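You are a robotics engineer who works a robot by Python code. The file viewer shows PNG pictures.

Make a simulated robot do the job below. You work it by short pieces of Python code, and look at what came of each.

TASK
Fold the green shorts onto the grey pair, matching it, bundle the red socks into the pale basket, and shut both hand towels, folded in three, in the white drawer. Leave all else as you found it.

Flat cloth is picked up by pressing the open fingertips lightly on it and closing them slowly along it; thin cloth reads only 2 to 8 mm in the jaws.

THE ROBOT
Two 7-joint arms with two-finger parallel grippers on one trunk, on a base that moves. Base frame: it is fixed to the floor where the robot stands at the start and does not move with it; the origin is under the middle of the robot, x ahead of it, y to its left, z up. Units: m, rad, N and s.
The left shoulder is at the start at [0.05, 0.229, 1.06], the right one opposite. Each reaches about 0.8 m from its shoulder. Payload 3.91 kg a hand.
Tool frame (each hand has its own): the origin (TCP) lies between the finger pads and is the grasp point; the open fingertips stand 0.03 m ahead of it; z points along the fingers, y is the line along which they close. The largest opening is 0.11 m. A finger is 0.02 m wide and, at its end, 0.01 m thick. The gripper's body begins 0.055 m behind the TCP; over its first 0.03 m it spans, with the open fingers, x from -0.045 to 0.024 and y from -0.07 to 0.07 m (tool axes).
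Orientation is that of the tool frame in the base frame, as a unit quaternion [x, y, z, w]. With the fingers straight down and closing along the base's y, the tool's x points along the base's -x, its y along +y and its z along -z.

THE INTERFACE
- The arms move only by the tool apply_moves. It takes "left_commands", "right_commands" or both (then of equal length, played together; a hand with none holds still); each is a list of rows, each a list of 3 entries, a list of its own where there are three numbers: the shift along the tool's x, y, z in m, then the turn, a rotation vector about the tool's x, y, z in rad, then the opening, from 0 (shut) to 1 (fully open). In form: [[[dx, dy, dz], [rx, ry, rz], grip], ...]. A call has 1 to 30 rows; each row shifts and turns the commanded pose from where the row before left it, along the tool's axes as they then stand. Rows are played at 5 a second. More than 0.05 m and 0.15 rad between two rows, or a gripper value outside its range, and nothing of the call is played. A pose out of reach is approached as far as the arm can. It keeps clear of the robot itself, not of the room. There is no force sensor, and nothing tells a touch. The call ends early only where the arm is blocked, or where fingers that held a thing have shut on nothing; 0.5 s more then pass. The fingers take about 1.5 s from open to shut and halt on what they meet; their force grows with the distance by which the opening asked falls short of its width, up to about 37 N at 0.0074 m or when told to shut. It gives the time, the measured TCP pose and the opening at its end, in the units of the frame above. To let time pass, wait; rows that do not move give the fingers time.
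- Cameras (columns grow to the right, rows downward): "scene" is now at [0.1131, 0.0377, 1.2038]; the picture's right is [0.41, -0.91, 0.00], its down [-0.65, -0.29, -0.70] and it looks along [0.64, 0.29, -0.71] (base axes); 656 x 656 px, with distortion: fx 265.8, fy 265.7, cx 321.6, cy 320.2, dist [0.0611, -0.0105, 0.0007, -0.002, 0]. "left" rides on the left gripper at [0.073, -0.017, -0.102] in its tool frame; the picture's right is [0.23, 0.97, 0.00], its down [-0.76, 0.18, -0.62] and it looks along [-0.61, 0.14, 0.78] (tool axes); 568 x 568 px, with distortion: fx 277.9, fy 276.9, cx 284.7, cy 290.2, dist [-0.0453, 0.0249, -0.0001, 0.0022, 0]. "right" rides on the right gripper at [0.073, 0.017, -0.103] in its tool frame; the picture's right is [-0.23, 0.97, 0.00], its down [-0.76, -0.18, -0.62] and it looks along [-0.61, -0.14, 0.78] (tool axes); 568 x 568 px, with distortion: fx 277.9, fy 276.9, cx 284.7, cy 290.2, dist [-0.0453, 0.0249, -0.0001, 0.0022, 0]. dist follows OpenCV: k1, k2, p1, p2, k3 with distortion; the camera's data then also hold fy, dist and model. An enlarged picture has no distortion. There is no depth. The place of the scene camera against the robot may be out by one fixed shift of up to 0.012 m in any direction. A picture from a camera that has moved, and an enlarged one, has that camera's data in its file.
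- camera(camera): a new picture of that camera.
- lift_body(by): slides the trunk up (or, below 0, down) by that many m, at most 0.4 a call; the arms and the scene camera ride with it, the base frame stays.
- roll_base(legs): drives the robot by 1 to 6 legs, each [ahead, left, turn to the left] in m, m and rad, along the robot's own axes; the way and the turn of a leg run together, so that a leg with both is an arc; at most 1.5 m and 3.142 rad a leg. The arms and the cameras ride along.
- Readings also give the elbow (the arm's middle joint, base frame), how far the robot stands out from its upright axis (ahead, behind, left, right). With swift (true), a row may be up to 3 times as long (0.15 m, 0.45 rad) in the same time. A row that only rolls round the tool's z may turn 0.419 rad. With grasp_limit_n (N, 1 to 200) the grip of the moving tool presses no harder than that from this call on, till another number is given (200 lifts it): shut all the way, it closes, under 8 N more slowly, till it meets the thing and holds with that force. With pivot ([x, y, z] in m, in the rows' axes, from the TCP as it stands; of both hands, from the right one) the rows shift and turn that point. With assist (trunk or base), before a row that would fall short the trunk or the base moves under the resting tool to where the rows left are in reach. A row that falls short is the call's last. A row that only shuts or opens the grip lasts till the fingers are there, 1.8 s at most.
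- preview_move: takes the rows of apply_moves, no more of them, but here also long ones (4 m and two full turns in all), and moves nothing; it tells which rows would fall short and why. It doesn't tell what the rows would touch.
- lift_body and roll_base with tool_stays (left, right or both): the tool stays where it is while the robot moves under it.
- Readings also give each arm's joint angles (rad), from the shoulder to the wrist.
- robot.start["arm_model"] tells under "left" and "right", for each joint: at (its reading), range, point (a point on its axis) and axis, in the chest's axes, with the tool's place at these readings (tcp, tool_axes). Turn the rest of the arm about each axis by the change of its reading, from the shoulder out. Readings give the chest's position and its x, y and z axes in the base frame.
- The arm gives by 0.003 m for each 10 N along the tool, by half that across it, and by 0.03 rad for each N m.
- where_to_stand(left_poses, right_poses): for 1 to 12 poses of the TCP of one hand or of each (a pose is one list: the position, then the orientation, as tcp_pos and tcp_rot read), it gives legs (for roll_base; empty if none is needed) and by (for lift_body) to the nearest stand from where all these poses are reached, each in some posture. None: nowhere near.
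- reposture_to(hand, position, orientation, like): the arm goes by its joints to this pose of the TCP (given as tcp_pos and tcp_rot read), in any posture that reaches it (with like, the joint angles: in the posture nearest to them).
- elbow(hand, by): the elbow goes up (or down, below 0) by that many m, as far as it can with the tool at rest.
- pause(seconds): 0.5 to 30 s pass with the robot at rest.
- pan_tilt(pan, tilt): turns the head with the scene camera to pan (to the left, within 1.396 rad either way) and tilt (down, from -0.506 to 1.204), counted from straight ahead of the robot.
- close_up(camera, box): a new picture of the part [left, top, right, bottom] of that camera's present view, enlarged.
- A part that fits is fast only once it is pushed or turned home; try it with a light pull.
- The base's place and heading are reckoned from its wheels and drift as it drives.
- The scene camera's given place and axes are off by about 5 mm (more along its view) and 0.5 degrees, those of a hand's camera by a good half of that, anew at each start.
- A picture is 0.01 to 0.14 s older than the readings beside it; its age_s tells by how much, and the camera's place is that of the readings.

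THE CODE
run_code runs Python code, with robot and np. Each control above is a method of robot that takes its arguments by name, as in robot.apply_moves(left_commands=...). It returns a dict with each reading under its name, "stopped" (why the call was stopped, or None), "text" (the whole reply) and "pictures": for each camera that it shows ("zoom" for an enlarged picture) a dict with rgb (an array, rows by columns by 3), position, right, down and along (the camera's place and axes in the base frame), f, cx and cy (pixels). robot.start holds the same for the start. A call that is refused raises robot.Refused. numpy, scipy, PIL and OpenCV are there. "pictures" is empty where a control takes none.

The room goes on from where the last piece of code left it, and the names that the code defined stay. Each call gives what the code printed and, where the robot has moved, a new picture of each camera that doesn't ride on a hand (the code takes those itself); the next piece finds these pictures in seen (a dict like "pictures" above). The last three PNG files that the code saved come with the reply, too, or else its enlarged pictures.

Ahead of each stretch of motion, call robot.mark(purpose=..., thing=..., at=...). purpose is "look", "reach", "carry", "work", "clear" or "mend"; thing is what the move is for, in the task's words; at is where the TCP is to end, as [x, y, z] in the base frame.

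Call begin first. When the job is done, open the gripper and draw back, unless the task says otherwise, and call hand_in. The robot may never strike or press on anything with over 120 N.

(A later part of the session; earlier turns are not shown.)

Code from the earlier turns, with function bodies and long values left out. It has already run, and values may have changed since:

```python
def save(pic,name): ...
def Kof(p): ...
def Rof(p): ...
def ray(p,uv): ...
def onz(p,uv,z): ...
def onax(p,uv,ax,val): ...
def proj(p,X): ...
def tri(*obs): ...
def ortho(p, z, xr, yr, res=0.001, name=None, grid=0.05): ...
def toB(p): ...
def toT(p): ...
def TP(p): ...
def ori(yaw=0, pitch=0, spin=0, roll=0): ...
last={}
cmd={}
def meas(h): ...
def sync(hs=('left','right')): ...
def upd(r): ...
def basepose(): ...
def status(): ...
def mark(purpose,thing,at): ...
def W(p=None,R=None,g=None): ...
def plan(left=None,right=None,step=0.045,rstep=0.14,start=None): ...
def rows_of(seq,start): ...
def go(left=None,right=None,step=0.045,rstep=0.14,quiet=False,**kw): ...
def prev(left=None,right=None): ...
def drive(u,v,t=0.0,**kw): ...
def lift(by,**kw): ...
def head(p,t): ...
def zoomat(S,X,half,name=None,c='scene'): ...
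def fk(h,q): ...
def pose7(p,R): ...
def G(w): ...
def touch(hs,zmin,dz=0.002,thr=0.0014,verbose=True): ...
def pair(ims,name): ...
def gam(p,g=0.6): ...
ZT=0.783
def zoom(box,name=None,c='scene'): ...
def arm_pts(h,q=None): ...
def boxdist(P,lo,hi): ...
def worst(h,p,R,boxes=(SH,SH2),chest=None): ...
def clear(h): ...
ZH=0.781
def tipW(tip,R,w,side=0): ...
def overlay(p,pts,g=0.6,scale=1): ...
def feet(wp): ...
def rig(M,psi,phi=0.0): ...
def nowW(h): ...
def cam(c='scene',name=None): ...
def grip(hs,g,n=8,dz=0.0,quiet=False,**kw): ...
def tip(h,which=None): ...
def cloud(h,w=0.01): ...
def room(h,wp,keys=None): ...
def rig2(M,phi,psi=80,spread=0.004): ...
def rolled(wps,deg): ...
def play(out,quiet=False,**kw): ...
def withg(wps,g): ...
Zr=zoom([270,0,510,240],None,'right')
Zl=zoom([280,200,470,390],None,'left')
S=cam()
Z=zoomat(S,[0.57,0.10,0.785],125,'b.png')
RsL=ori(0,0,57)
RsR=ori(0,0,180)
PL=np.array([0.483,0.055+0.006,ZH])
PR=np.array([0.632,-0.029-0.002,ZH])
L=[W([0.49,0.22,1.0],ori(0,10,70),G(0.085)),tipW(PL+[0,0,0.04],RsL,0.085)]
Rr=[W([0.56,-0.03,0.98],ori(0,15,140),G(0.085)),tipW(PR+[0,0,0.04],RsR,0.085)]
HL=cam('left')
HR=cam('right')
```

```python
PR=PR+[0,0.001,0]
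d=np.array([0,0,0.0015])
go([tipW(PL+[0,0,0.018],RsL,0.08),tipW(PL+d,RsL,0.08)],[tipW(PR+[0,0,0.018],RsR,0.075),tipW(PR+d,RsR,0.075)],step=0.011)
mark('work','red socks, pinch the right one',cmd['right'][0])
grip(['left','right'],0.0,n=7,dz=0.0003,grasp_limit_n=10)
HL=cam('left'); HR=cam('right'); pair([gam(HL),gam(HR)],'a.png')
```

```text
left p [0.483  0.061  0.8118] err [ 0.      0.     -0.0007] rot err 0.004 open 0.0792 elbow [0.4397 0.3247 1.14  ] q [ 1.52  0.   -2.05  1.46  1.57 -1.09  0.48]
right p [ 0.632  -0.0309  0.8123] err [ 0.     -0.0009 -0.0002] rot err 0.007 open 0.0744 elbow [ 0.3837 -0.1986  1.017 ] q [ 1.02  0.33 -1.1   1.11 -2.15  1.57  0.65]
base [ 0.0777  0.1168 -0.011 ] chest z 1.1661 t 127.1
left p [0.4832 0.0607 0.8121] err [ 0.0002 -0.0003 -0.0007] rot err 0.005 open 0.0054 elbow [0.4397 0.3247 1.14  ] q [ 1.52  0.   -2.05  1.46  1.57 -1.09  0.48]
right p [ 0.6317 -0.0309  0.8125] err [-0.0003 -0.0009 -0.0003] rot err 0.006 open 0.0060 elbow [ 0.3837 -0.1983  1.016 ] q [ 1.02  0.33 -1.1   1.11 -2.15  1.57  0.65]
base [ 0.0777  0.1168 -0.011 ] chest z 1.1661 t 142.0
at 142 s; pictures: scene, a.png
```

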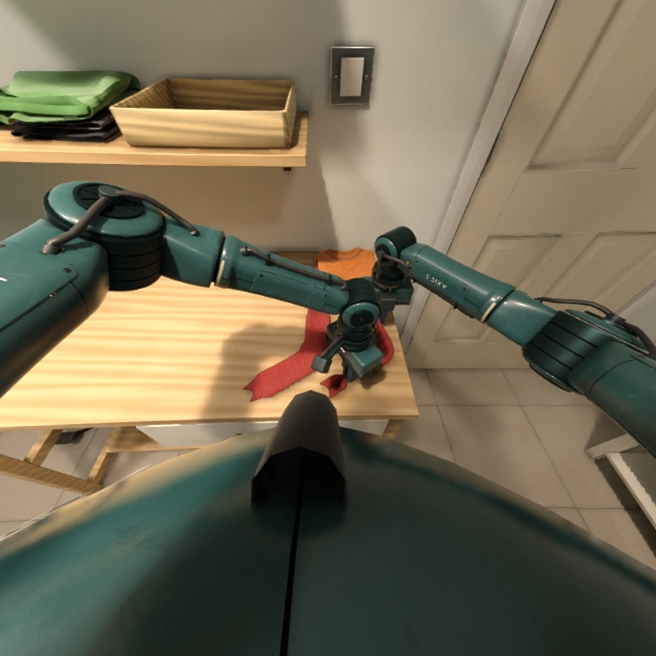

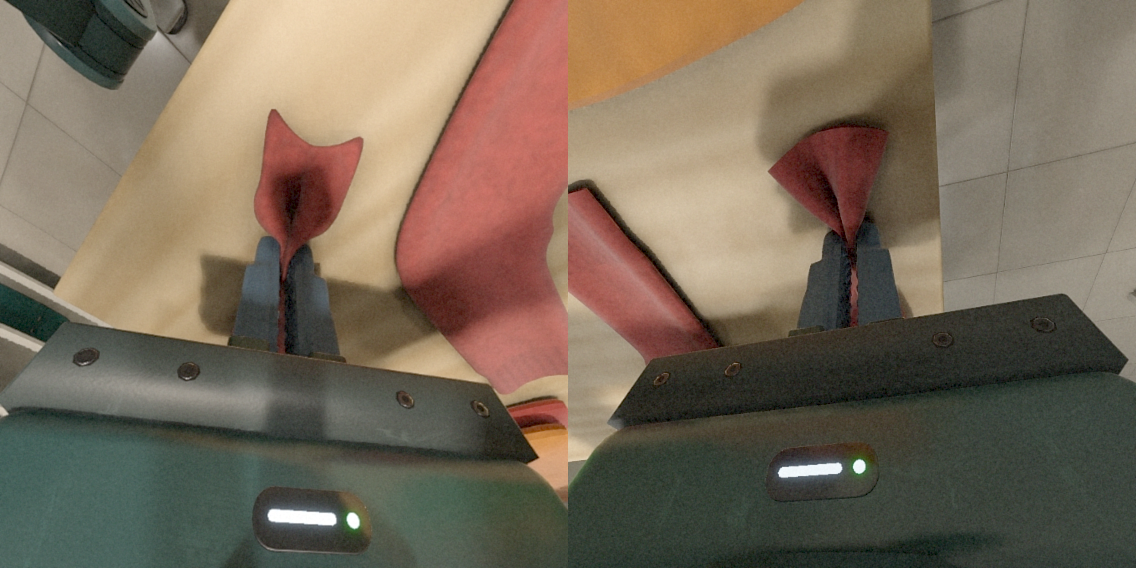

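```python
def sh(h,d,g=None,R=None): return W(cmd[h][0]+np.array(d,float),R,g)
ds=[[0,0.005,0.025],[0,0.04,0.045],[-0.001,0.12,0.045],[-0.001,0.150,0.028],[-0.001,0.150,0.008]]
L=[sh('left',d) for d in ds]; Rr=[sh('right',d) for d in ds]
prev(L,Rr)
mark('carry','red socks, one onto the other',Rr[-1][0])
go(L,Rr,step=[0.014,0.022,0.025,0.018,0.01])
HL=cam('left'); HR=cam('right'); pair([gam(HL),gam(HR)],'a.png')
```

```text
every row is in reach
left p [0.4818 0.2112 0.8195] err [-0.0002  0.0002 -0.0013] rot err 0.003 open 0.0054 elbow [0.419  0.4597 1.1669] q [ 1.61  0.44 -2.14  1.81  1.47 -1.03  0.4 ]
right p [0.6315 0.1195 0.8198] err [ 0.0005 -0.0005 -0.001 ] rot err 0.006 open 0.0060 elbow [ 0.4055 -0.0759  1.036 ] q [ 1.11 -0.07 -1.18  0.78 -2.18  1.53  0.77]
base [ 0.0777  0.1168 -0.011 ] chest z 1.1656 t 144.9
at 145 s; pictures: scene, a.png
```

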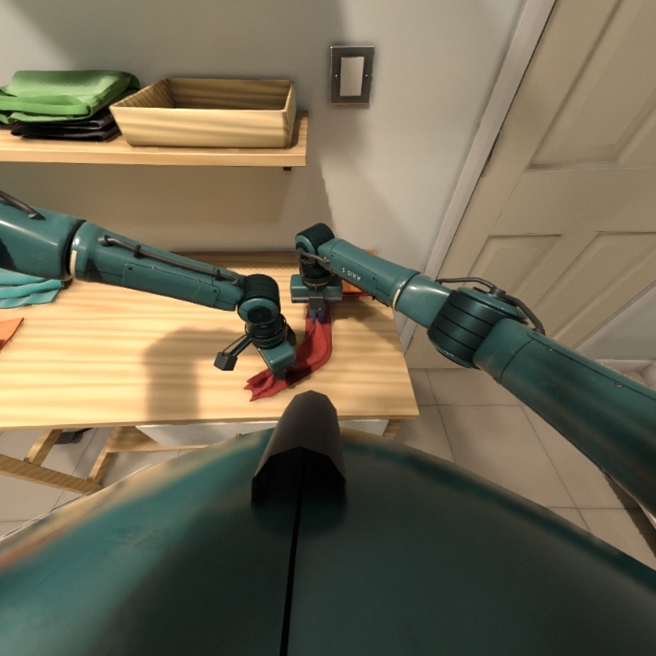

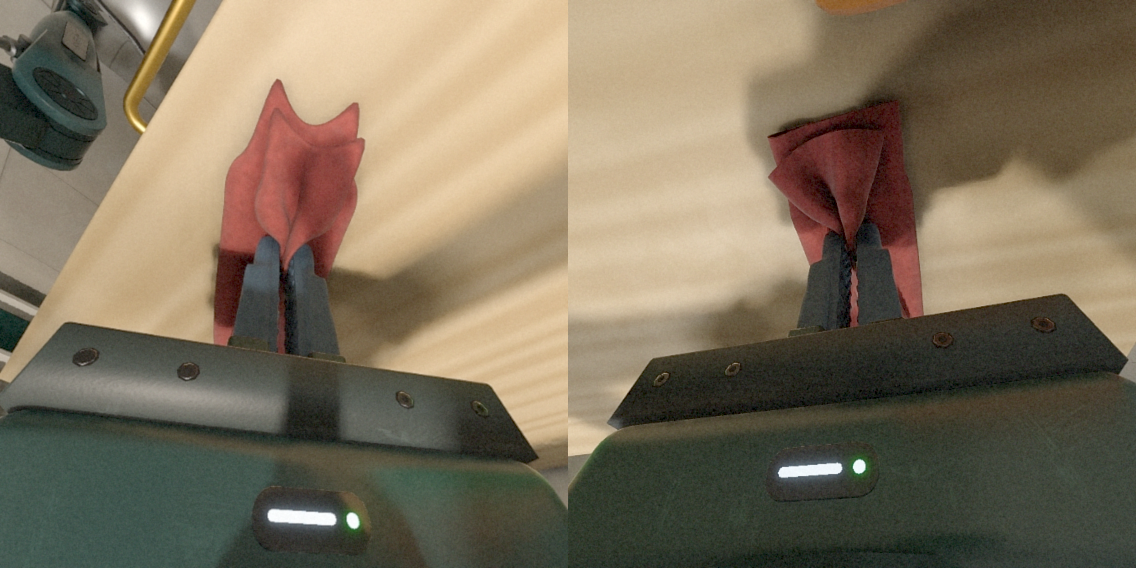

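```python
mark('clear','red socks, let go',cmd['right'][0]+[0,-0.03,0.05])
L=[sh('left',[0,0,0.003],G(0.045)),sh('left',[0,0,0.012],G(0.08)),sh('left',[0,0.005,0.05],G(0.08))]
Rr=[sh('right',[0,0,0.003],G(0.045)),sh('right',[0,0,0.012],G(0.08)),sh('right',[-0.005,-0.005,0.05],G(0.08))]
go(L,Rr,step=[0.0011,0.0031,0.02])
HL=cam('left'); HR=cam('right'); pair([gam(HL),gam(HR)],'a.png')
S=cam(); Z=zoomat(S,[0.56,0.17,0.785],70,'b.png')
```

```text
left p [0.4822 0.2165 0.8698] err [ 0.0002  0.0005 -0.001 ] rot err 0.005 open 0.0801 elbow [0.4112 0.4745 1.1969] q [ 1.72  0.5  -2.1   1.89  1.56 -1.1   0.38]
right p [0.6266 0.114  0.8694] err [ 0.0006 -0.001  -0.0014] rot err 0.004 open 0.0798 elbow [ 0.4118 -0.0954  1.0451] q [ 1.14 -0.01 -1.12  0.95 -2.18  1.66  0.83]
base [ 0.0777  0.1168 -0.011 ] chest z 1.1648 t 147.0
at 147 s; pictures: scene, a.png, b.png
```

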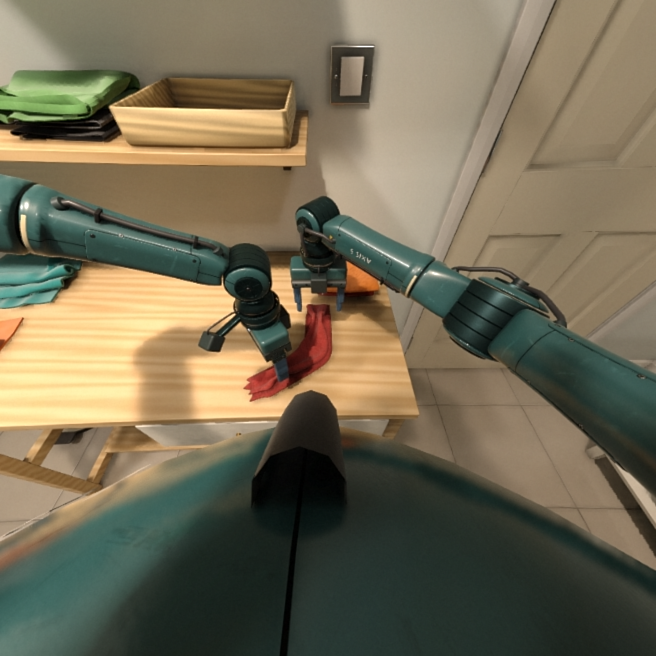

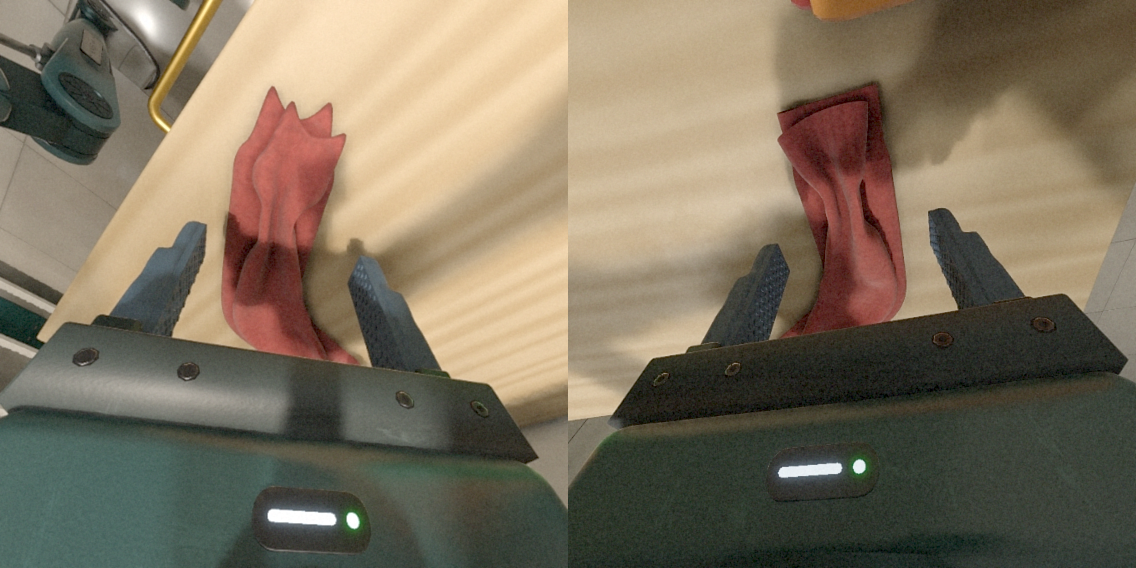

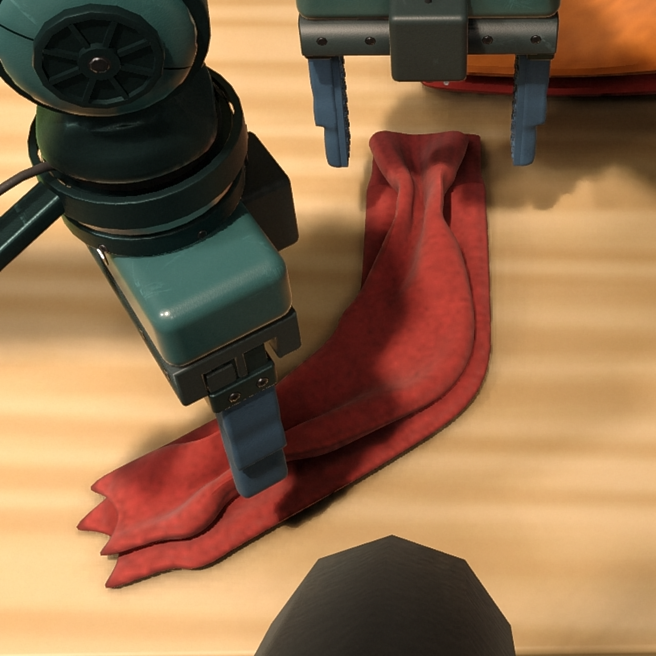

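```python
ortho(HL,ZT+0.003,(0.40,0.60),(0.08,0.32),res=0.0005,name='b.png',grid=0.02)
a=np.array([0.55,-0.836,0]); T=np.array([0.445,0.258+0.005,ZH])
Rt=ori(-57,5,90)
PT=T+0.014*a+[0,0,0.003]
L=[tipW(PT+[0,0,0.035],Rt,0.068)]
Rr=[W([0.64,-0.06,0.875],ori(0,0,90),G(0.065))]
prev(L,Rr)
mark('reach','red socks, toes',PT+[0,0,0.03])
go(L,Rr,step=0.03)
HL=cam('left'); HR=cam('right'); pair([overlay(HL,feet(tipW(PT,Rt,0.068))),gam(HR)],'a.png')
```

```text
every row is in reach
left p [0.4522 0.2539 0.8482] err [ 0.0009  0.0005 -0.0007] rot err 0.004 open 0.0681 elbow [0.3857 0.5205 1.1909] q [ 1.72  0.66 -2.2   2.07  1.36 -0.96 -1.12]
right p [ 0.6402 -0.0613  0.8735] err [ 0.0002 -0.0013 -0.0015] rot err 0.005 open 0.0648 elbow [ 0.3929 -0.2333  1.0621] q [ 1.18  0.45 -1.22  1.2  -1.96  1.6  -0.9 ]
base [ 0.0777  0.1168 -0.011 ] chest z 1.1653 t 150.1
at 150 s; pictures: scene, b.png, a.png
```

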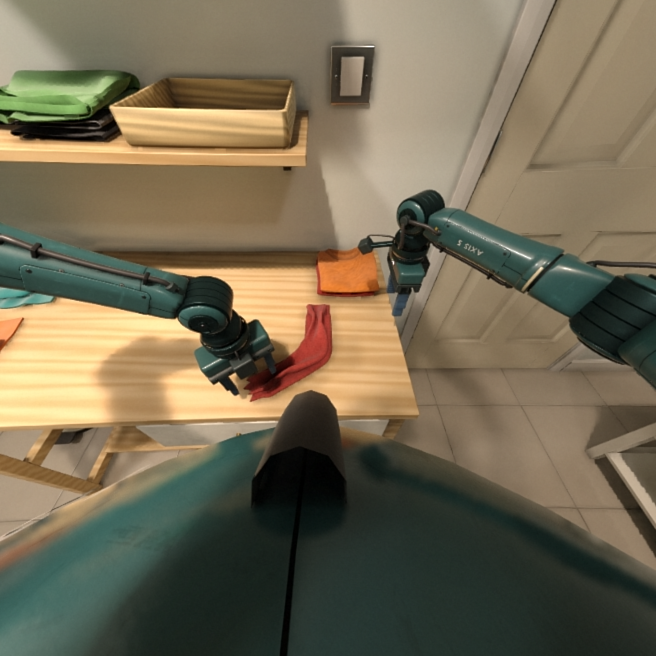

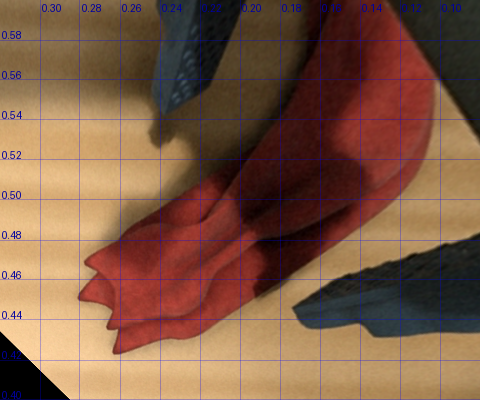

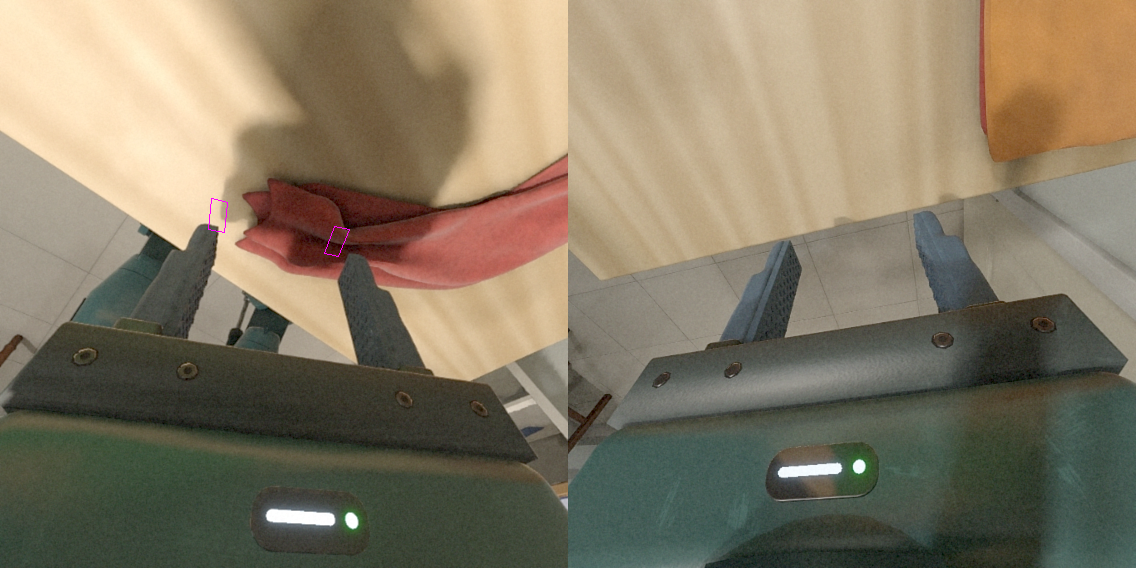

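```python
def pinch(hs,drift,n=7,limit=15,quiet=False):
    """close slowly while sliding by drift (a vector per hand)"""
    out={h:[(cmd[h][0]+np.array(drift[h])*(i+1)/n,cmd[h][1],cmd[h][2]*(1-(i+1)/n)) for i in range(n)] for h in hs}
    for h in hs: out[h].append(out[h][-1])
    play(out,quiet=quiet,grasp_limit_n=limit)
PT=PT+0.005*a
go([tipW(PT+[0,0,0.016],Rt,0.068),tipW(PT+[0,0,0.003],Rt,0.068)],step=0.012,quiet=True)
touch(['left'],0.805,dz=0.003,thr=0.0005)
mark('work','red socks, roll the toes in',[0.598,0.128,0.83])
pinch(['left'],{'left':0.009*a})
E=tip('left'); print(E)
go([tipW(E+[0,0,0.025]+0.008*a,ori(-55,2,90),0)],step=0.013)
HL=cam('left'); HR=cam('right'); pair([gam(HL)],'a.png')
S=cam(); Z=zoomat(S,[0.56,0.17,0.785],75,'b.png')
```

```text
left 0.8139 0.0008 | 
left p [0.4599 0.2405 0.8148] err [ 0.001  -0.0013  0.0009] rot err 0.008 open 0.0054 elbow [0.3983 0.5026 1.1679] q [ 1.62  0.59 -2.2   1.98  1.3  -0.92 -1.09]
right p [ 0.64   -0.0612  0.8737] err [-0.     -0.0012 -0.0013] rot err 0.006 open 0.0648 elbow [ 0.3929 -0.2333  1.0621] q [ 1.18  0.45 -1.22  1.2  -1.96  1.6  -0.9 ]
base [ 0.0777  0.1168 -0.013 ] chest z 1.1654 t 155.4
[0.4616 0.2382 0.7849]
left p [0.4654 0.2321 0.8392] err [ 0.     -0.0002 -0.0007] rot err 0.005 open 0.0051 elbow [0.4054 0.489  1.1849] q [ 1.68  0.55 -2.17  1.96  1.44 -1.   -1.1 ]
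right p [ 0.6402 -0.061   0.8737] err [ 0.0002 -0.001  -0.0013] rot err 0.006 open 0.0648 elbow [ 0.3929 -0.2333  1.0621] q [ 1.18  0.45 -1.22  1.2  -1.96  1.6  -0.89]
base [ 0.0777  0.1168 -0.011 ] chest z 1.1651 t 156.6
at 157 s; pictures: scene, a.png, b.png
```

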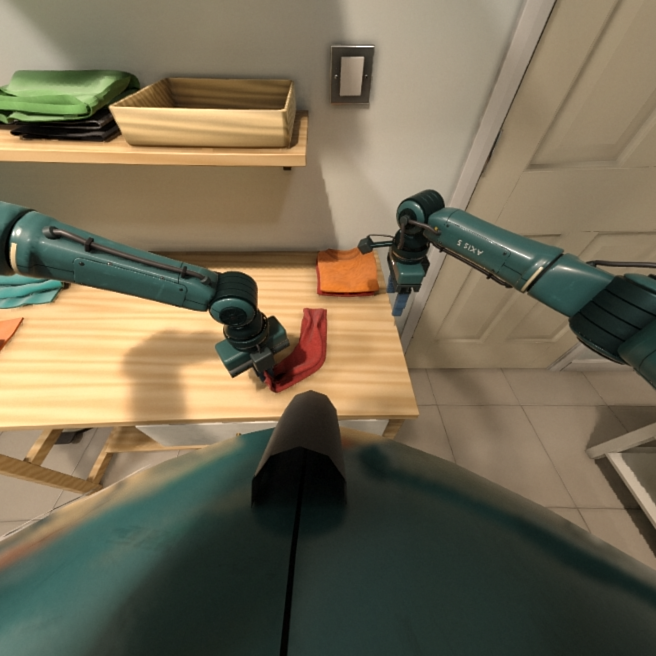

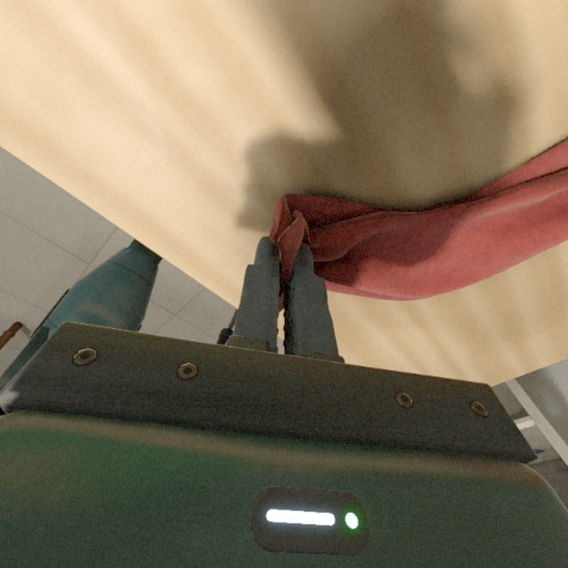

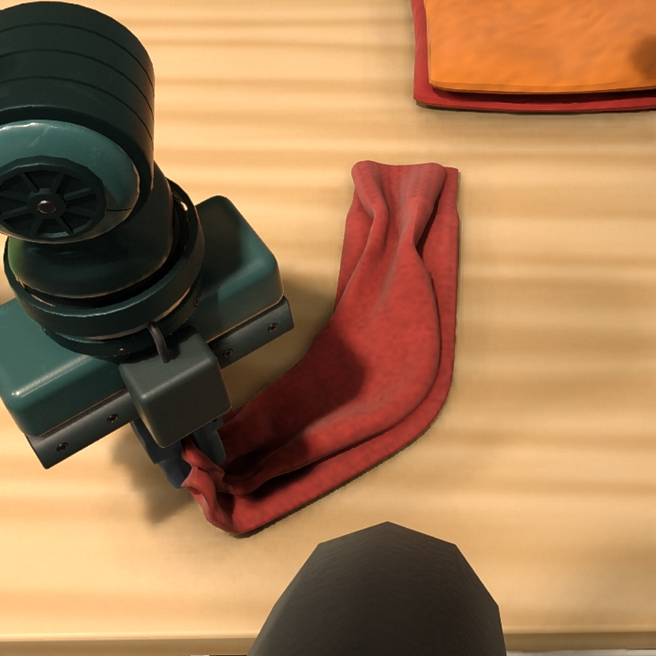

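```python
print('cuff',onz(Z,(405,166),ZT+0.004),'heel outer',onz(Z,(440,420),ZT+0.002),'legR',onz(Z,(458,280),ZT),'legL',onz(Z,(340,280),ZT))
L=[tipW([0.495,0.207,ZH+0.06],ori(-48,0,90),0),tipW([0.53,0.178,ZH+0.075],ori(-38,0,90),0),tipW([0.565,0.152,ZH+0.05],ori(-27,8,90),0),tipW([0.588,0.138,ZH+0.02],ori(-18,25,90),0)]
prev(L)
go(L,step=0.016)
HL=cam('left'); pair([gam(HL)],'a.png')
S=cam(); Z=zoomat(S,[0.56,0.15,0.785],75,'b.png')
```

```text
cuff [0.6795 0.1306 0.787 ] heel outer [0.505  0.1121 0.785 ] legR [0.5956 0.1008 0.783 ] legL [0.5963 0.1661 0.783 ]
every row is in reach
left p [0.5754 0.1419 0.8275] err [-0.0005 -0.     -0.0007] rot err 0.004 open 0.0051 elbow [0.4335 0.4127 1.1599] q [ 1.59  0.28 -2.14  1.66  1.02 -0.86 -0.19]
right p [ 0.64   -0.061   0.8737] err [-0.     -0.001  -0.0013] rot err 0.006 open 0.0648 elbow [ 0.3929 -0.2333  1.0621] q [ 1.18  0.45 -1.22  1.2  -1.96  1.6  -0.9 ]
base [ 0.0777  0.1168 -0.011 ] chest z 1.1654 t 159.6
at 160 s; pictures: scene, a.png, b.png
```

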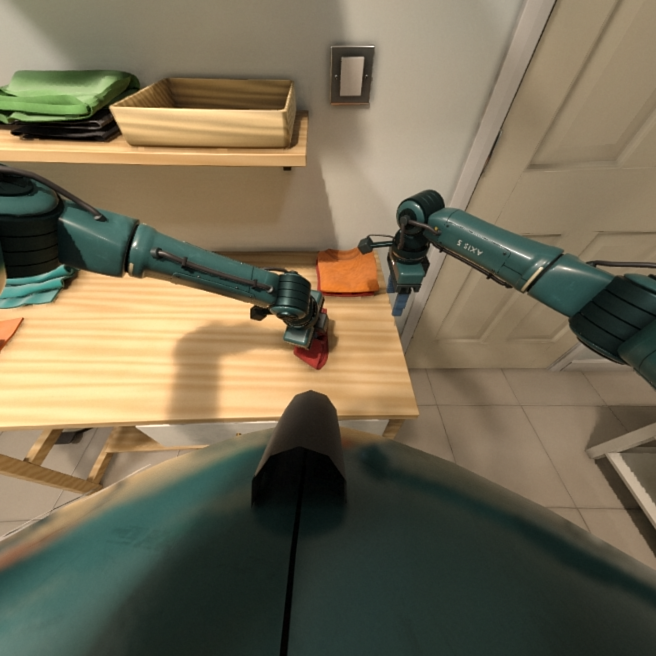

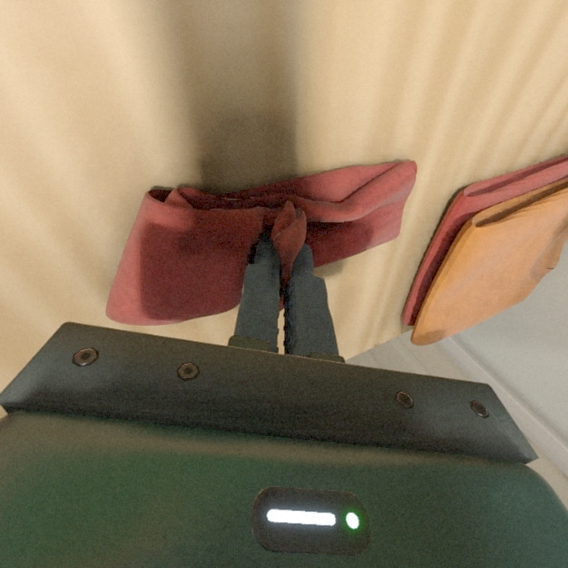

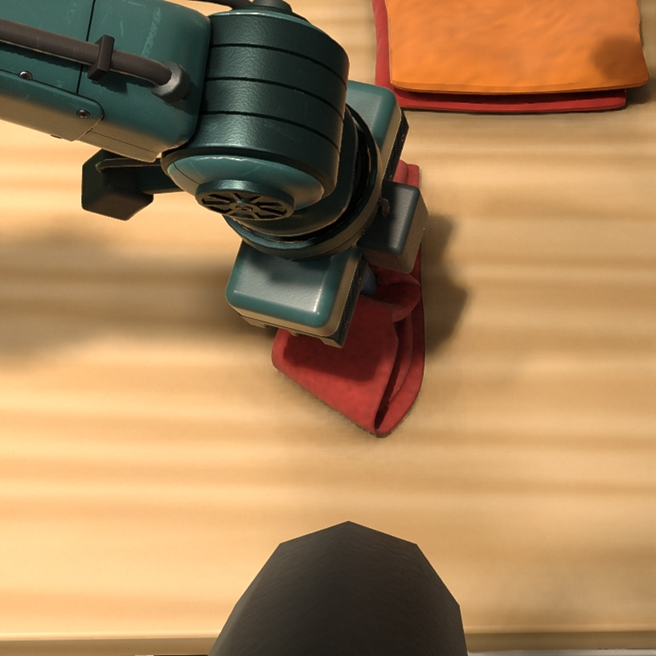

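```python
mark('clear','red socks, let the toes go',[0.50,0.36,0.93])
Rc=ori(0,-5,90)
PC=np.array([0.668,0.128,ZH+0.003])
L=[sh('left',[0,0,0.006],G(0.035)),sh('left',[-0.012,0.004,0.045],G(0.04)),W([0.52,0.26,0.92],ori(-18,15,90)),W([0.49,0.37,0.93],ori(-18,10,90),G(0.06))]
Rr=[None,None,W([0.655,0.02,0.868],ori(0,-2,90)),tipW(PC+[0,0,0.035],Rc,0.062)]
prev(L,Rr); print(worst('right',*Rr[-1][:2]))
go(L[:2],None,step=[0.0015,0.015],quiet=True)
mark('reach','red socks, cuffs',PC+[0,0,0.03])
go(L[2:],Rr[2:],step=0.035)
print(clear('right'))
HR=cam('right'); pair([overlay(HR,feet(tipW(PC,Rc,0.062)))],'a.png')
S=cam(); Z=zoomat(S,[0.59,0.13,0.785],55,'b.png')
ortho(HR,ZT+0.006,(0.46,0.76),(0.06,0.22),res=0.0005,name='c.png',grid=0.02)
```

```text
right hand would fall short: row 4 (row 4: the arm is stretched; short by 0.022 m and 0.017 rad; the last pose is in reach with the trunk moved by -0.1 m; with assist the robot looks for a place from which the rows are in reach)
(np.float64(0.624), None)
time: 164.0
left_tcp_pos: [0.4594, 0.4074, 0.9295]
left_tcp_rot: [0.783, 0.616, 0.053, 0.069]
left_opening: 0.0603
left_joint angles: [1.894, 1.091, -2.129, 2.119, 1.438, -1.131, -0.841]
left_elbow: [0.2379, 0.6309, 1.2071]
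right_tcp_pos: [0.6573, 0.1581, 0.8515]
right_tcp_rot: [0.68, 0.733, -0.028, -0.025]
right_opening: 0.0618
right_joint angles: [1.332, -0.332, -1.274, 0.098, -1.937, 1.45, -1.148]
right_elbow: [0.405, 0.0351, 1.105]
right hand out of reach, approached as far as the arm can: row 8 (row 8: the arm is stretched; short by 0.021 m and 0.017 rad)
left joints allow a turn about the tool's z of: [2.094, -3.84]
right joints allow a turn about the tool's z of: [4.189, -1.92]
trunk travel left (down, up): [-0.386, 0.117]
robot x, y, heading: [0.0684, 0.1225, 0.067]
stands out: [0.65, 0.3, 0.56, 0.3]
chest position: [0.0685, 0.1222, 1.1672]
chest axes: [[0.9977, 0.0672, 0.0001], 
left p [0.4897 0.3704 0.9295] err [-0.0003  0.0004 -0.0005] rot err 0.003 open 0.0603 elbow [0.2863 0.6104 1.2071] q [ 1.89  1.09 -2.13  2.12  1.44 -1.13 -0.84]
right p [0.6676 0.1064 0.8515] err [-0.003  -0.0216  0.0026] rot err 0.013 open 0.0618 elbow [0.4065 0.0034 1.105 ] q [ 1.33 -0.33 -1.27  0.1  -1.94  1.45 -1.15]
base [ 0.0777  0.1168 -0.011 ] chest z 1.1672 t 164.0
Traceback (most recent call last):
  File "code64", line 9, in <module>
    go(L[2:],Rr[2:],step=0.035)
    ~~^^^^^^^^^^^^^^^^^^^^^^^^^
  File "code9", line 66, in go
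    return play(plan(left,right,step,rstep),quiet=quiet,**kw)
  File "code47", line 10, in play
    print(r['text'][:900]); status(); sync(list(out)); raise RuntimeError('stopped or short')
                                                       ^^^^^^^^^^^^^^^^^^^^^^^^^^^^^^^^^^^^^^
RuntimeError: stopped or short
at 164 s; pictures: scene
```

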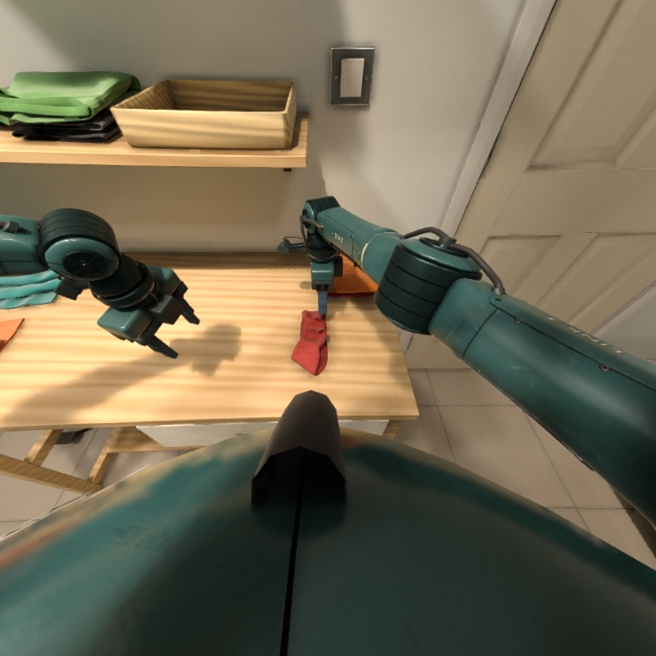

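```python
def prev(left=None,right=None,must=True):
    out=plan(left,right,step=10,rstep=3.0)
    r=robot.preview_move(**{h+'_commands':rows_of(out[h],cmd[h]) for h in out}); print(r['text'])
    if must and 'every row is in reach' not in r['text']: raise RuntimeError('not in reach')
    return r
mark('reach','red socks, cuffs',PC+[0,0,0.03])
drive(0.13,0.22,0.0,tool_stays='right')
status()
HR=cam('right'); pair([overlay(HR,feet(tipW(PC,Rc,0.062)))],'a.png')
S=cam(); Z=zoomat(S,[0.59,0.13,0.785],55,'b.png')
ortho(HR,ZT+0.006,(0.46,0.76),(0.06,0.22),res=0.0005,name='c.png',grid=0.02)
```

```text
left p [0.4908 0.3717 0.9295] err [0. 0. 0.] rot err 0.000 open 0.0603 elbow [0.2877 0.6123 1.2072] q [ 1.9   1.09 -2.13  2.12  1.44 -1.13 -0.84]
right p [0.6683 0.106  0.8509] err [0. 0. 0.] rot err 0.000 open 0.0618 elbow [0.4044 0.0156 1.1099] q [ 1.35 -0.37 -1.2   0.01 -2.    1.44 -1.19]
base [ 0.0783  0.1163 -0.004 ] chest z 1.166 t 164.9
at 165 s; pictures: scene, a.png, b.png, c.png
```

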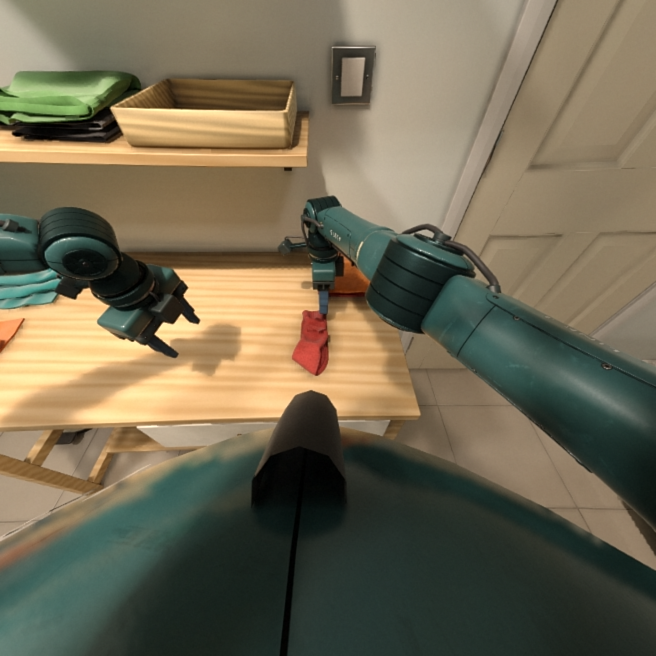

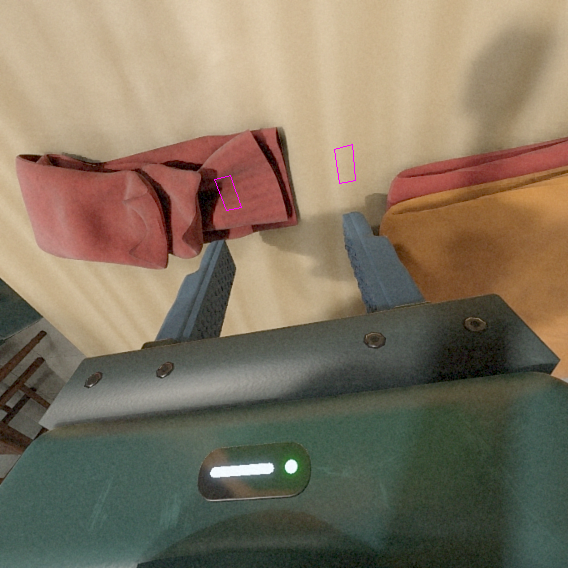

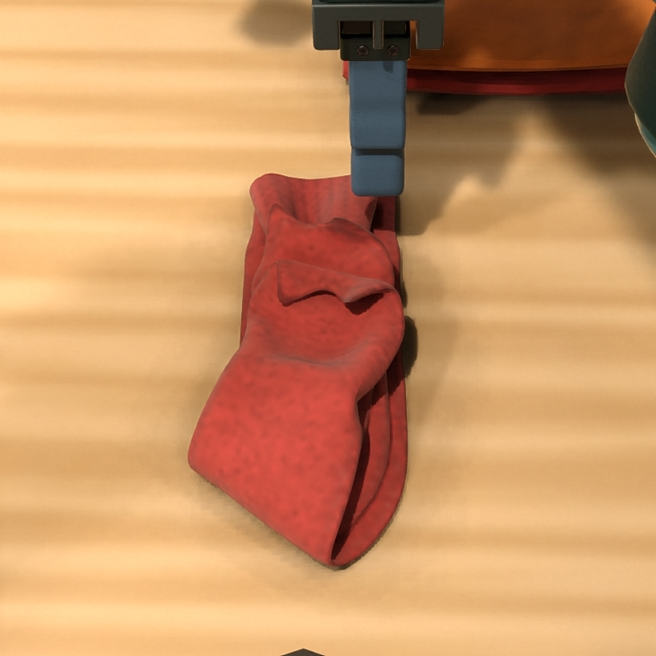

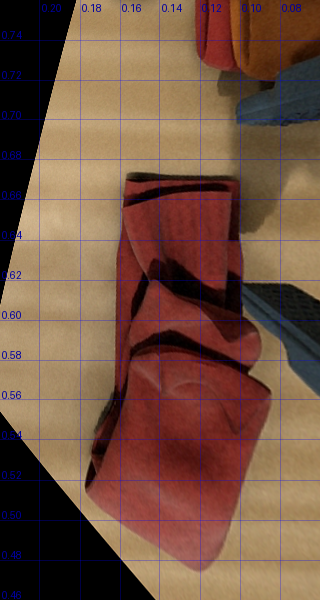

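```python
print([l for l in last['text'].split('\n') if ':' not in l[:28] or 'short' in l])
Rc=ori(0,-5,90,roll=22)
PC=np.array([0.658,0.132,ZH+0.003+0.004])
Rr=[tipW(PC+[0.004,-0.006,0.03],Rc,0.05),tipW(PC+[0,0,0.003],Rc,0.05)]
prev(None,Rr); print(worst('right',*Rr[-1][:2]))
go(None,Rr,step=0.012)
touch(['right'],0.80,dz=0.003,thr=0.0005)
HR=cam('right'); pair([gam(HR)],'a.png')
```

```text
['trunk travel left (down, up): [-0.386, 0.117]', 'cut short: leg 1']
every row is in reach
(np.float64(0.599), [0.094, 0.425])
left p [0.4907 0.372  0.9293] err [-0.0001  0.0003 -0.0002] rot err 0.000 open 0.0603 elbow [0.2875 0.6125 1.2061] q [ 1.9   1.09 -2.13  2.12  1.44 -1.13 -0.84]
right p [0.6607 0.1208 0.8187] err [ 0.0001 -0.     -0.    ] rot err 0.003 open 0.0498 elbow [ 0.4136 -0.0844  1.0498] q [ 1.17 -0.04 -1.18  0.54 -1.73  1.32 -1.13]
base [ 0.0783  0.1164 -0.004 ] chest z 1.1647 t 167.1
right 0.8157 0.0002 | 
right 0.8127 0.0017 |
at 168 s; pictures: scene, a.png
```

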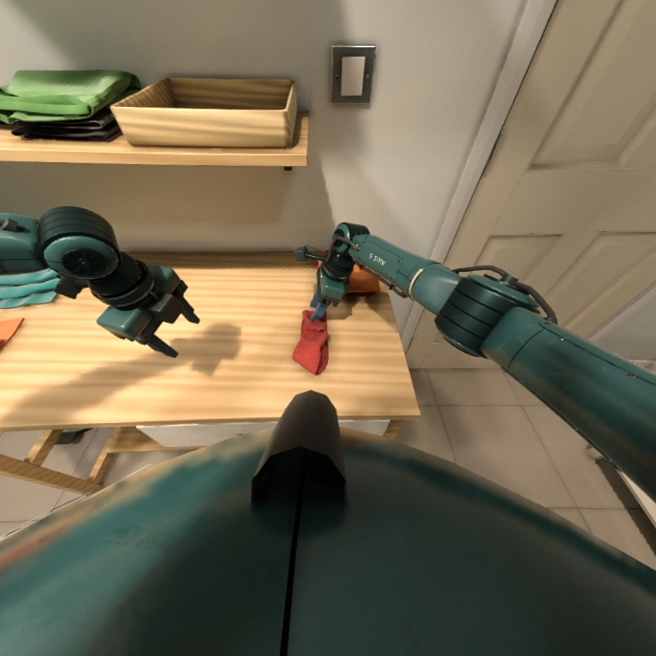

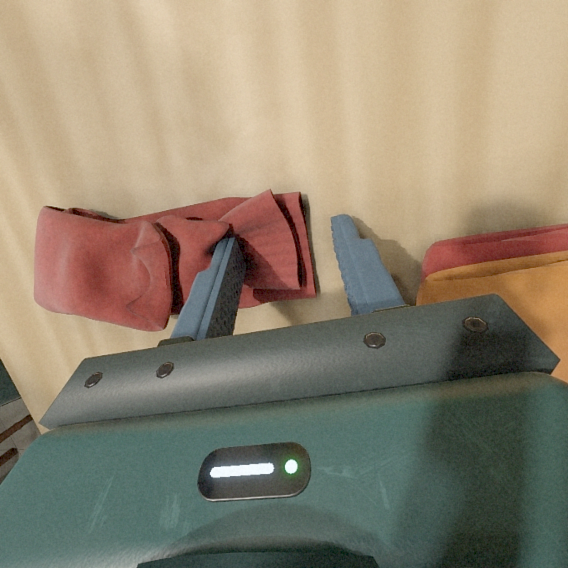

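```python
mark('work','red socks, wrap the cuffs over',[0.53,0.125,0.84])
pinch(['right'],{'right':[-0.009,0,0]})
Rr=[tipW([0.636,0.131,ZH+0.035],ori(0,0,90,roll=20),0),tipW([0.60,0.133,ZH+0.068],ori(0,12,90,roll=14),0)]
prev(None,Rr); go(None,Rr,step=0.014)
HR=cam('right'); HL=cam('left'); pair([gam(HR)],'a.png')
S=cam(); Z=zoomat(S,[0.57,0.13,0.80],55,'b.png')
```

```text
left p [0.4905 0.3719 0.9296] err [-0.0003  0.0002  0.0001] rot err 0.000 open 0.0603 elbow [0.2875 0.6125 1.2061] q [ 1.9   1.09 -2.13  2.12  1.44 -1.13 -0.84]
right p [0.6511 0.1212 0.815 ] err [-0.0005  0.0004  0.0023] rot err 0.007 open 0.0117 elbow [ 0.4118 -0.0971  1.0422] q [ 1.14  0.   -1.19  0.64 -1.73  1.31 -1.09]
base [ 0.0783  0.1163 -0.004 ] chest z 1.1648 t 170.2
every row is in reach
left p [0.4908 0.372  0.9293] err [ 0.      0.0003 -0.0002] rot err 0.000 open 0.0603 elbow [0.2875 0.6125 1.2061] q [ 1.9   1.09 -2.13  2.12  1.44 -1.13 -0.84]
right p [0.5937 0.126  0.8781] err [-0.      0.0001  0.0006] rot err 0.003 open 0.0051 elbow [ 0.4052 -0.1789  1.0461] q [ 1.15  0.28 -1.33  1.46 -2.07  1.33 -0.42]
base [ 0.0783  0.1164 -0.004 ] chest z 1.1647 t 172.3
at 173 s; pictures: scene, a.png, b.png
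```

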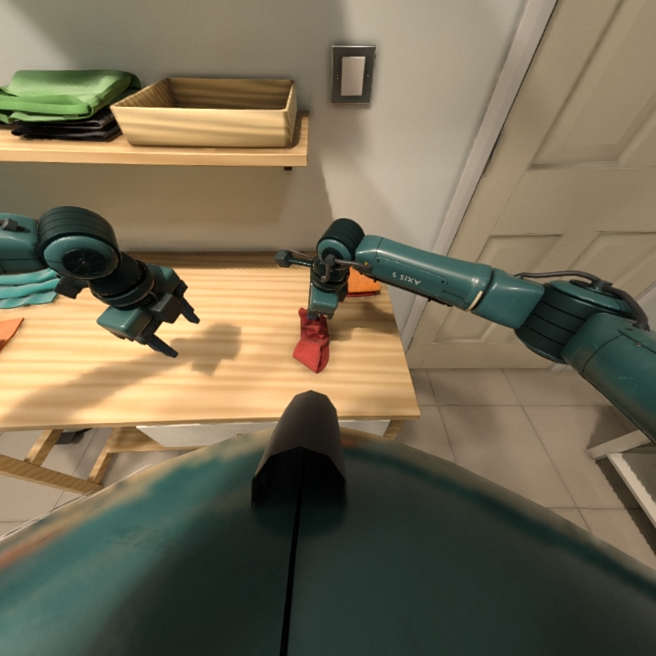

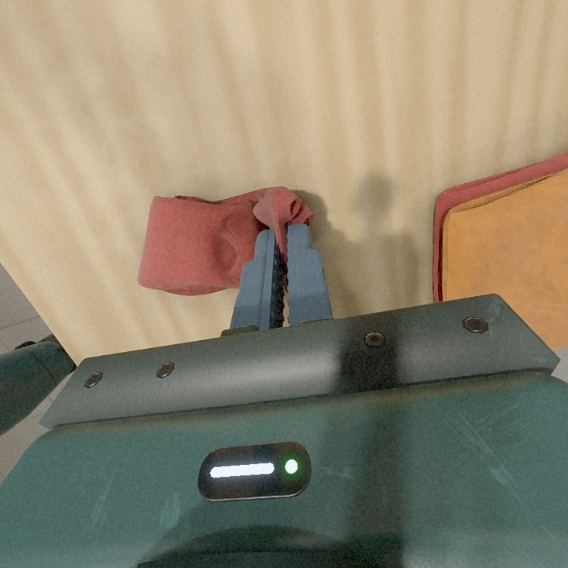

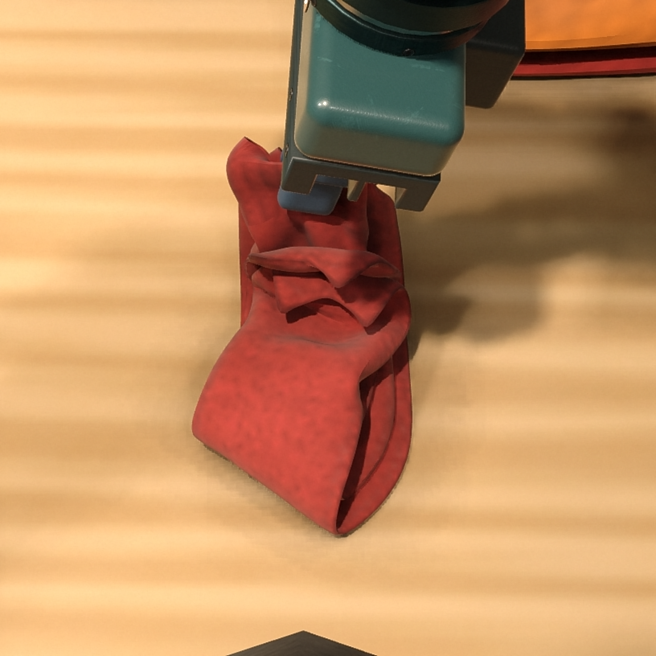

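```python
Zr=zoom([210,150,350,290],None,'right'); pair([gam(Zr,0.8),gam(HL,0.8)],'a.png')
```

```text
at 175 s; pictures: a.png
```

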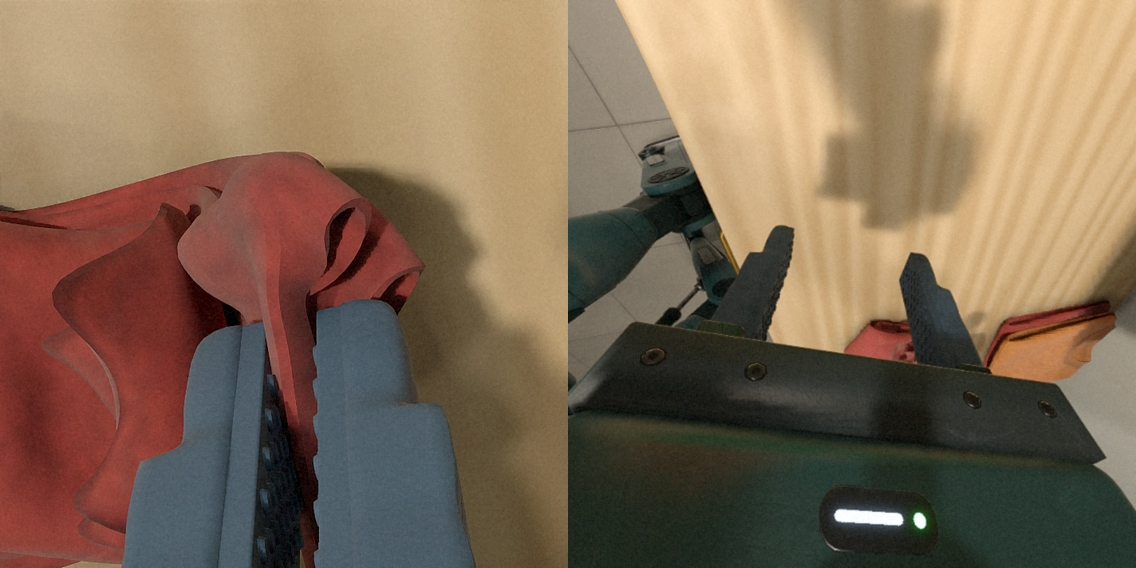

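```python
print(proj(HR,[[0.665,0.16,0.785],[0.665,0.10,0.785],[0.64,0.16,0.785],[0.64,0.10,0.785]]))
for z in (0.785,0.81,0.83): print(z,onz(HR,(314,217),z),onz(HR,(300,200),z),onz(HR,(285,187),z))
print(tri((HR,(285,188)),(Z,(240,215))))
print(proj(Z,[[0.665,0.16,0.785],[0.665,0.10,0.785],[0.63,0.16,0.785],[0.63,0.10,0.785]]))
Zl=zoom([265,290,365,390],None,'left'); pair([gam(Zl,0.8)],'a.png')
```

```text
[[350.1988 162.1698]
 [363.6725 239.8135]
 [317.4232 171.9843]
 [334.3072 248.9589]]
0.785 [0.63   0.1295 0.785 ] [0.6228 0.1446 0.785 ] [0.6145 0.1566 0.785 ]
0.81 [0.6252 0.1346 0.81  ] [0.6189 0.1479 0.81  ] [0.6116 0.1584 0.81  ]
0.83 [0.6214 0.1386 0.83  ] [0.6157 0.1505 0.83  ] [0.6092 0.1599 0.83  ]
(array([0.6089, 0.1624, 0.825 ]), [0.0034, 0.0034])
[[264.1651 177.0803]
 [402.1638 176.0422]
 [261.474  238.2318]
 [404.2497 237.1207]]
at 177 s; pictures: a.png
```

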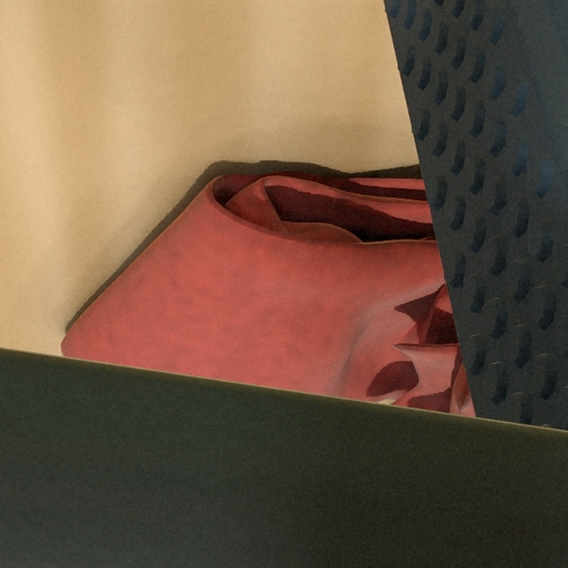

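```python
Rr=[tipW([0.565,0.135,ZH+0.06],ori(0,26,90,roll=8),0),tipW([0.535,0.137,ZH+0.036],ori(0,40,90,roll=4),0)]
prev(None,Rr); go(None,Rr,step=0.012,rstep=0.08)
HR=cam('right'); Zr=zoom([170,130,400,360],None,'right'); pair([gam(Zr,0.8)],'a.png')
S=cam(); Z=zoomat(S,[0.55,0.13,0.80],55,'b.png')
```

```text
every row is in reach
left p [0.4907 0.372  0.9293] err [-0.0001  0.0003 -0.0002] rot err 0.000 open 0.0603 elbow [0.2886 0.6123 1.2072] q [ 1.9   1.09 -2.13  2.12  1.44 -1.13 -0.84]
right p [0.5153 0.1357 0.8401] err [-0.0004  0.0003  0.0002] rot err 0.006 open 0.0048 elbow [ 0.3917 -0.1742  1.0169] q [ 1.07  0.26 -1.67  1.85 -2.8   1.49  0.13]
base [ 0.0783  0.1164 -0.004 ] chest z 1.1664 t 181.4
at 182 s; pictures: scene, a.png, b.png
```

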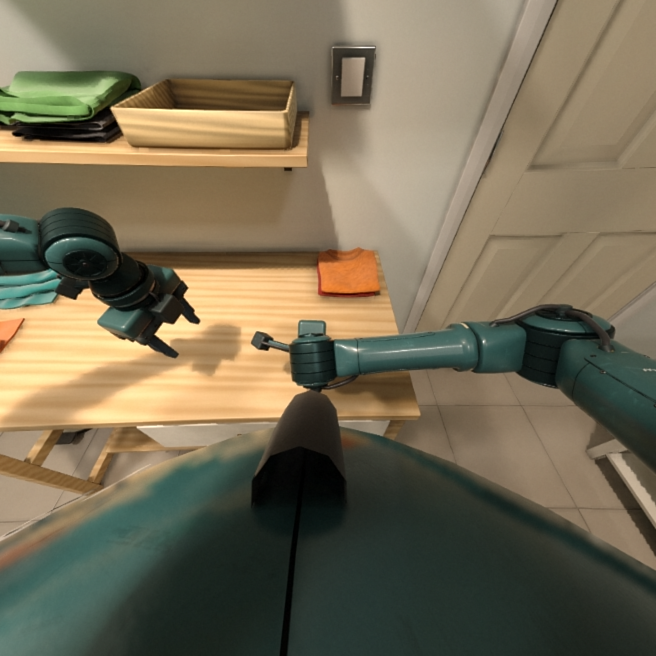

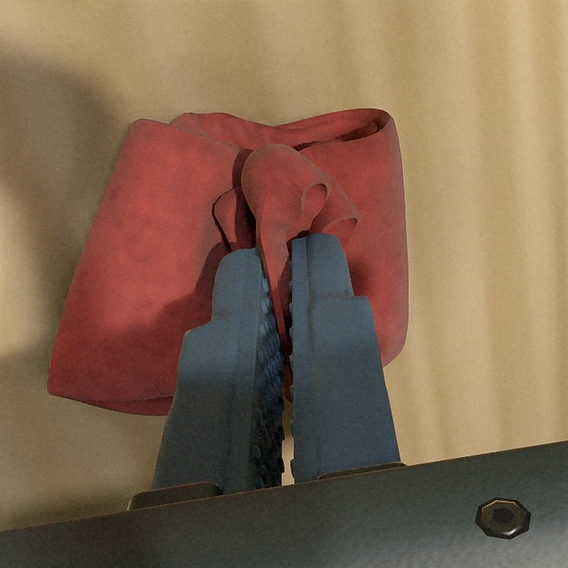

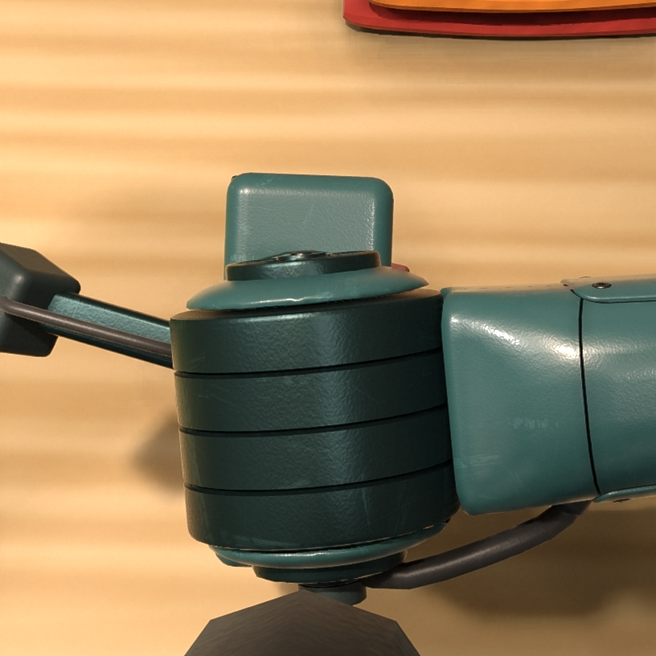

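```python
Rq=ori(0,36,90,roll=6)
Rr=[tipW([0.527,0.137,ZH+0.029],ori(0,40,90,roll=5),0),tipW([0.521,0.137,ZH+0.032],Rq,0.03),tipW([0.495,0.137,ZH+0.034],ori(0,25,90,roll=8),0.034),tipW([0.49,0.13,ZH+0.085],ori(0,10,100,roll=8),0.06),tipW([0.53,0.10,ZH+0.09],ori(0,5,125,roll=5),0.09)]
prev(None,Rr)
go(None,Rr[:1],step=0.006,quiet=True)
mark('clear','red socks, let the cuffs go',Rr[-1][0])
go(None,Rr[1:],step=[0.002,0.008,0.02,0.03],rstep=0.12)
HR=cam('right'); Zr=zoom([170,100,400,330],None,'right'); pair([gam(Zr,0.8)],'a.png')
S=cam(); Z=zoomat(S,[0.55,0.13,0.80],55,'b.png')
```

```text
every row is in reach
left p [0.4908 0.372  0.9294] err [ 0.      0.0003 -0.0001] rot err 0.000 open 0.0603 elbow [0.2878 0.6124 1.2061] q [ 1.9   1.09 -2.13  2.12  1.44 -1.13 -0.84]
right p [0.5276 0.0974 0.9006] err [ 0.0002 -0.     -0.0002] rot err 0.005 open 0.0900 elbow [ 0.4029 -0.198   1.0531] q [ 1.17  0.34 -1.32  1.68 -1.99  1.6   0.3 ]
base [ 0.0783  0.1164 -0.004 ] chest z 1.1656 t 187.8
at 188 s; pictures: scene, a.png, b.png
```

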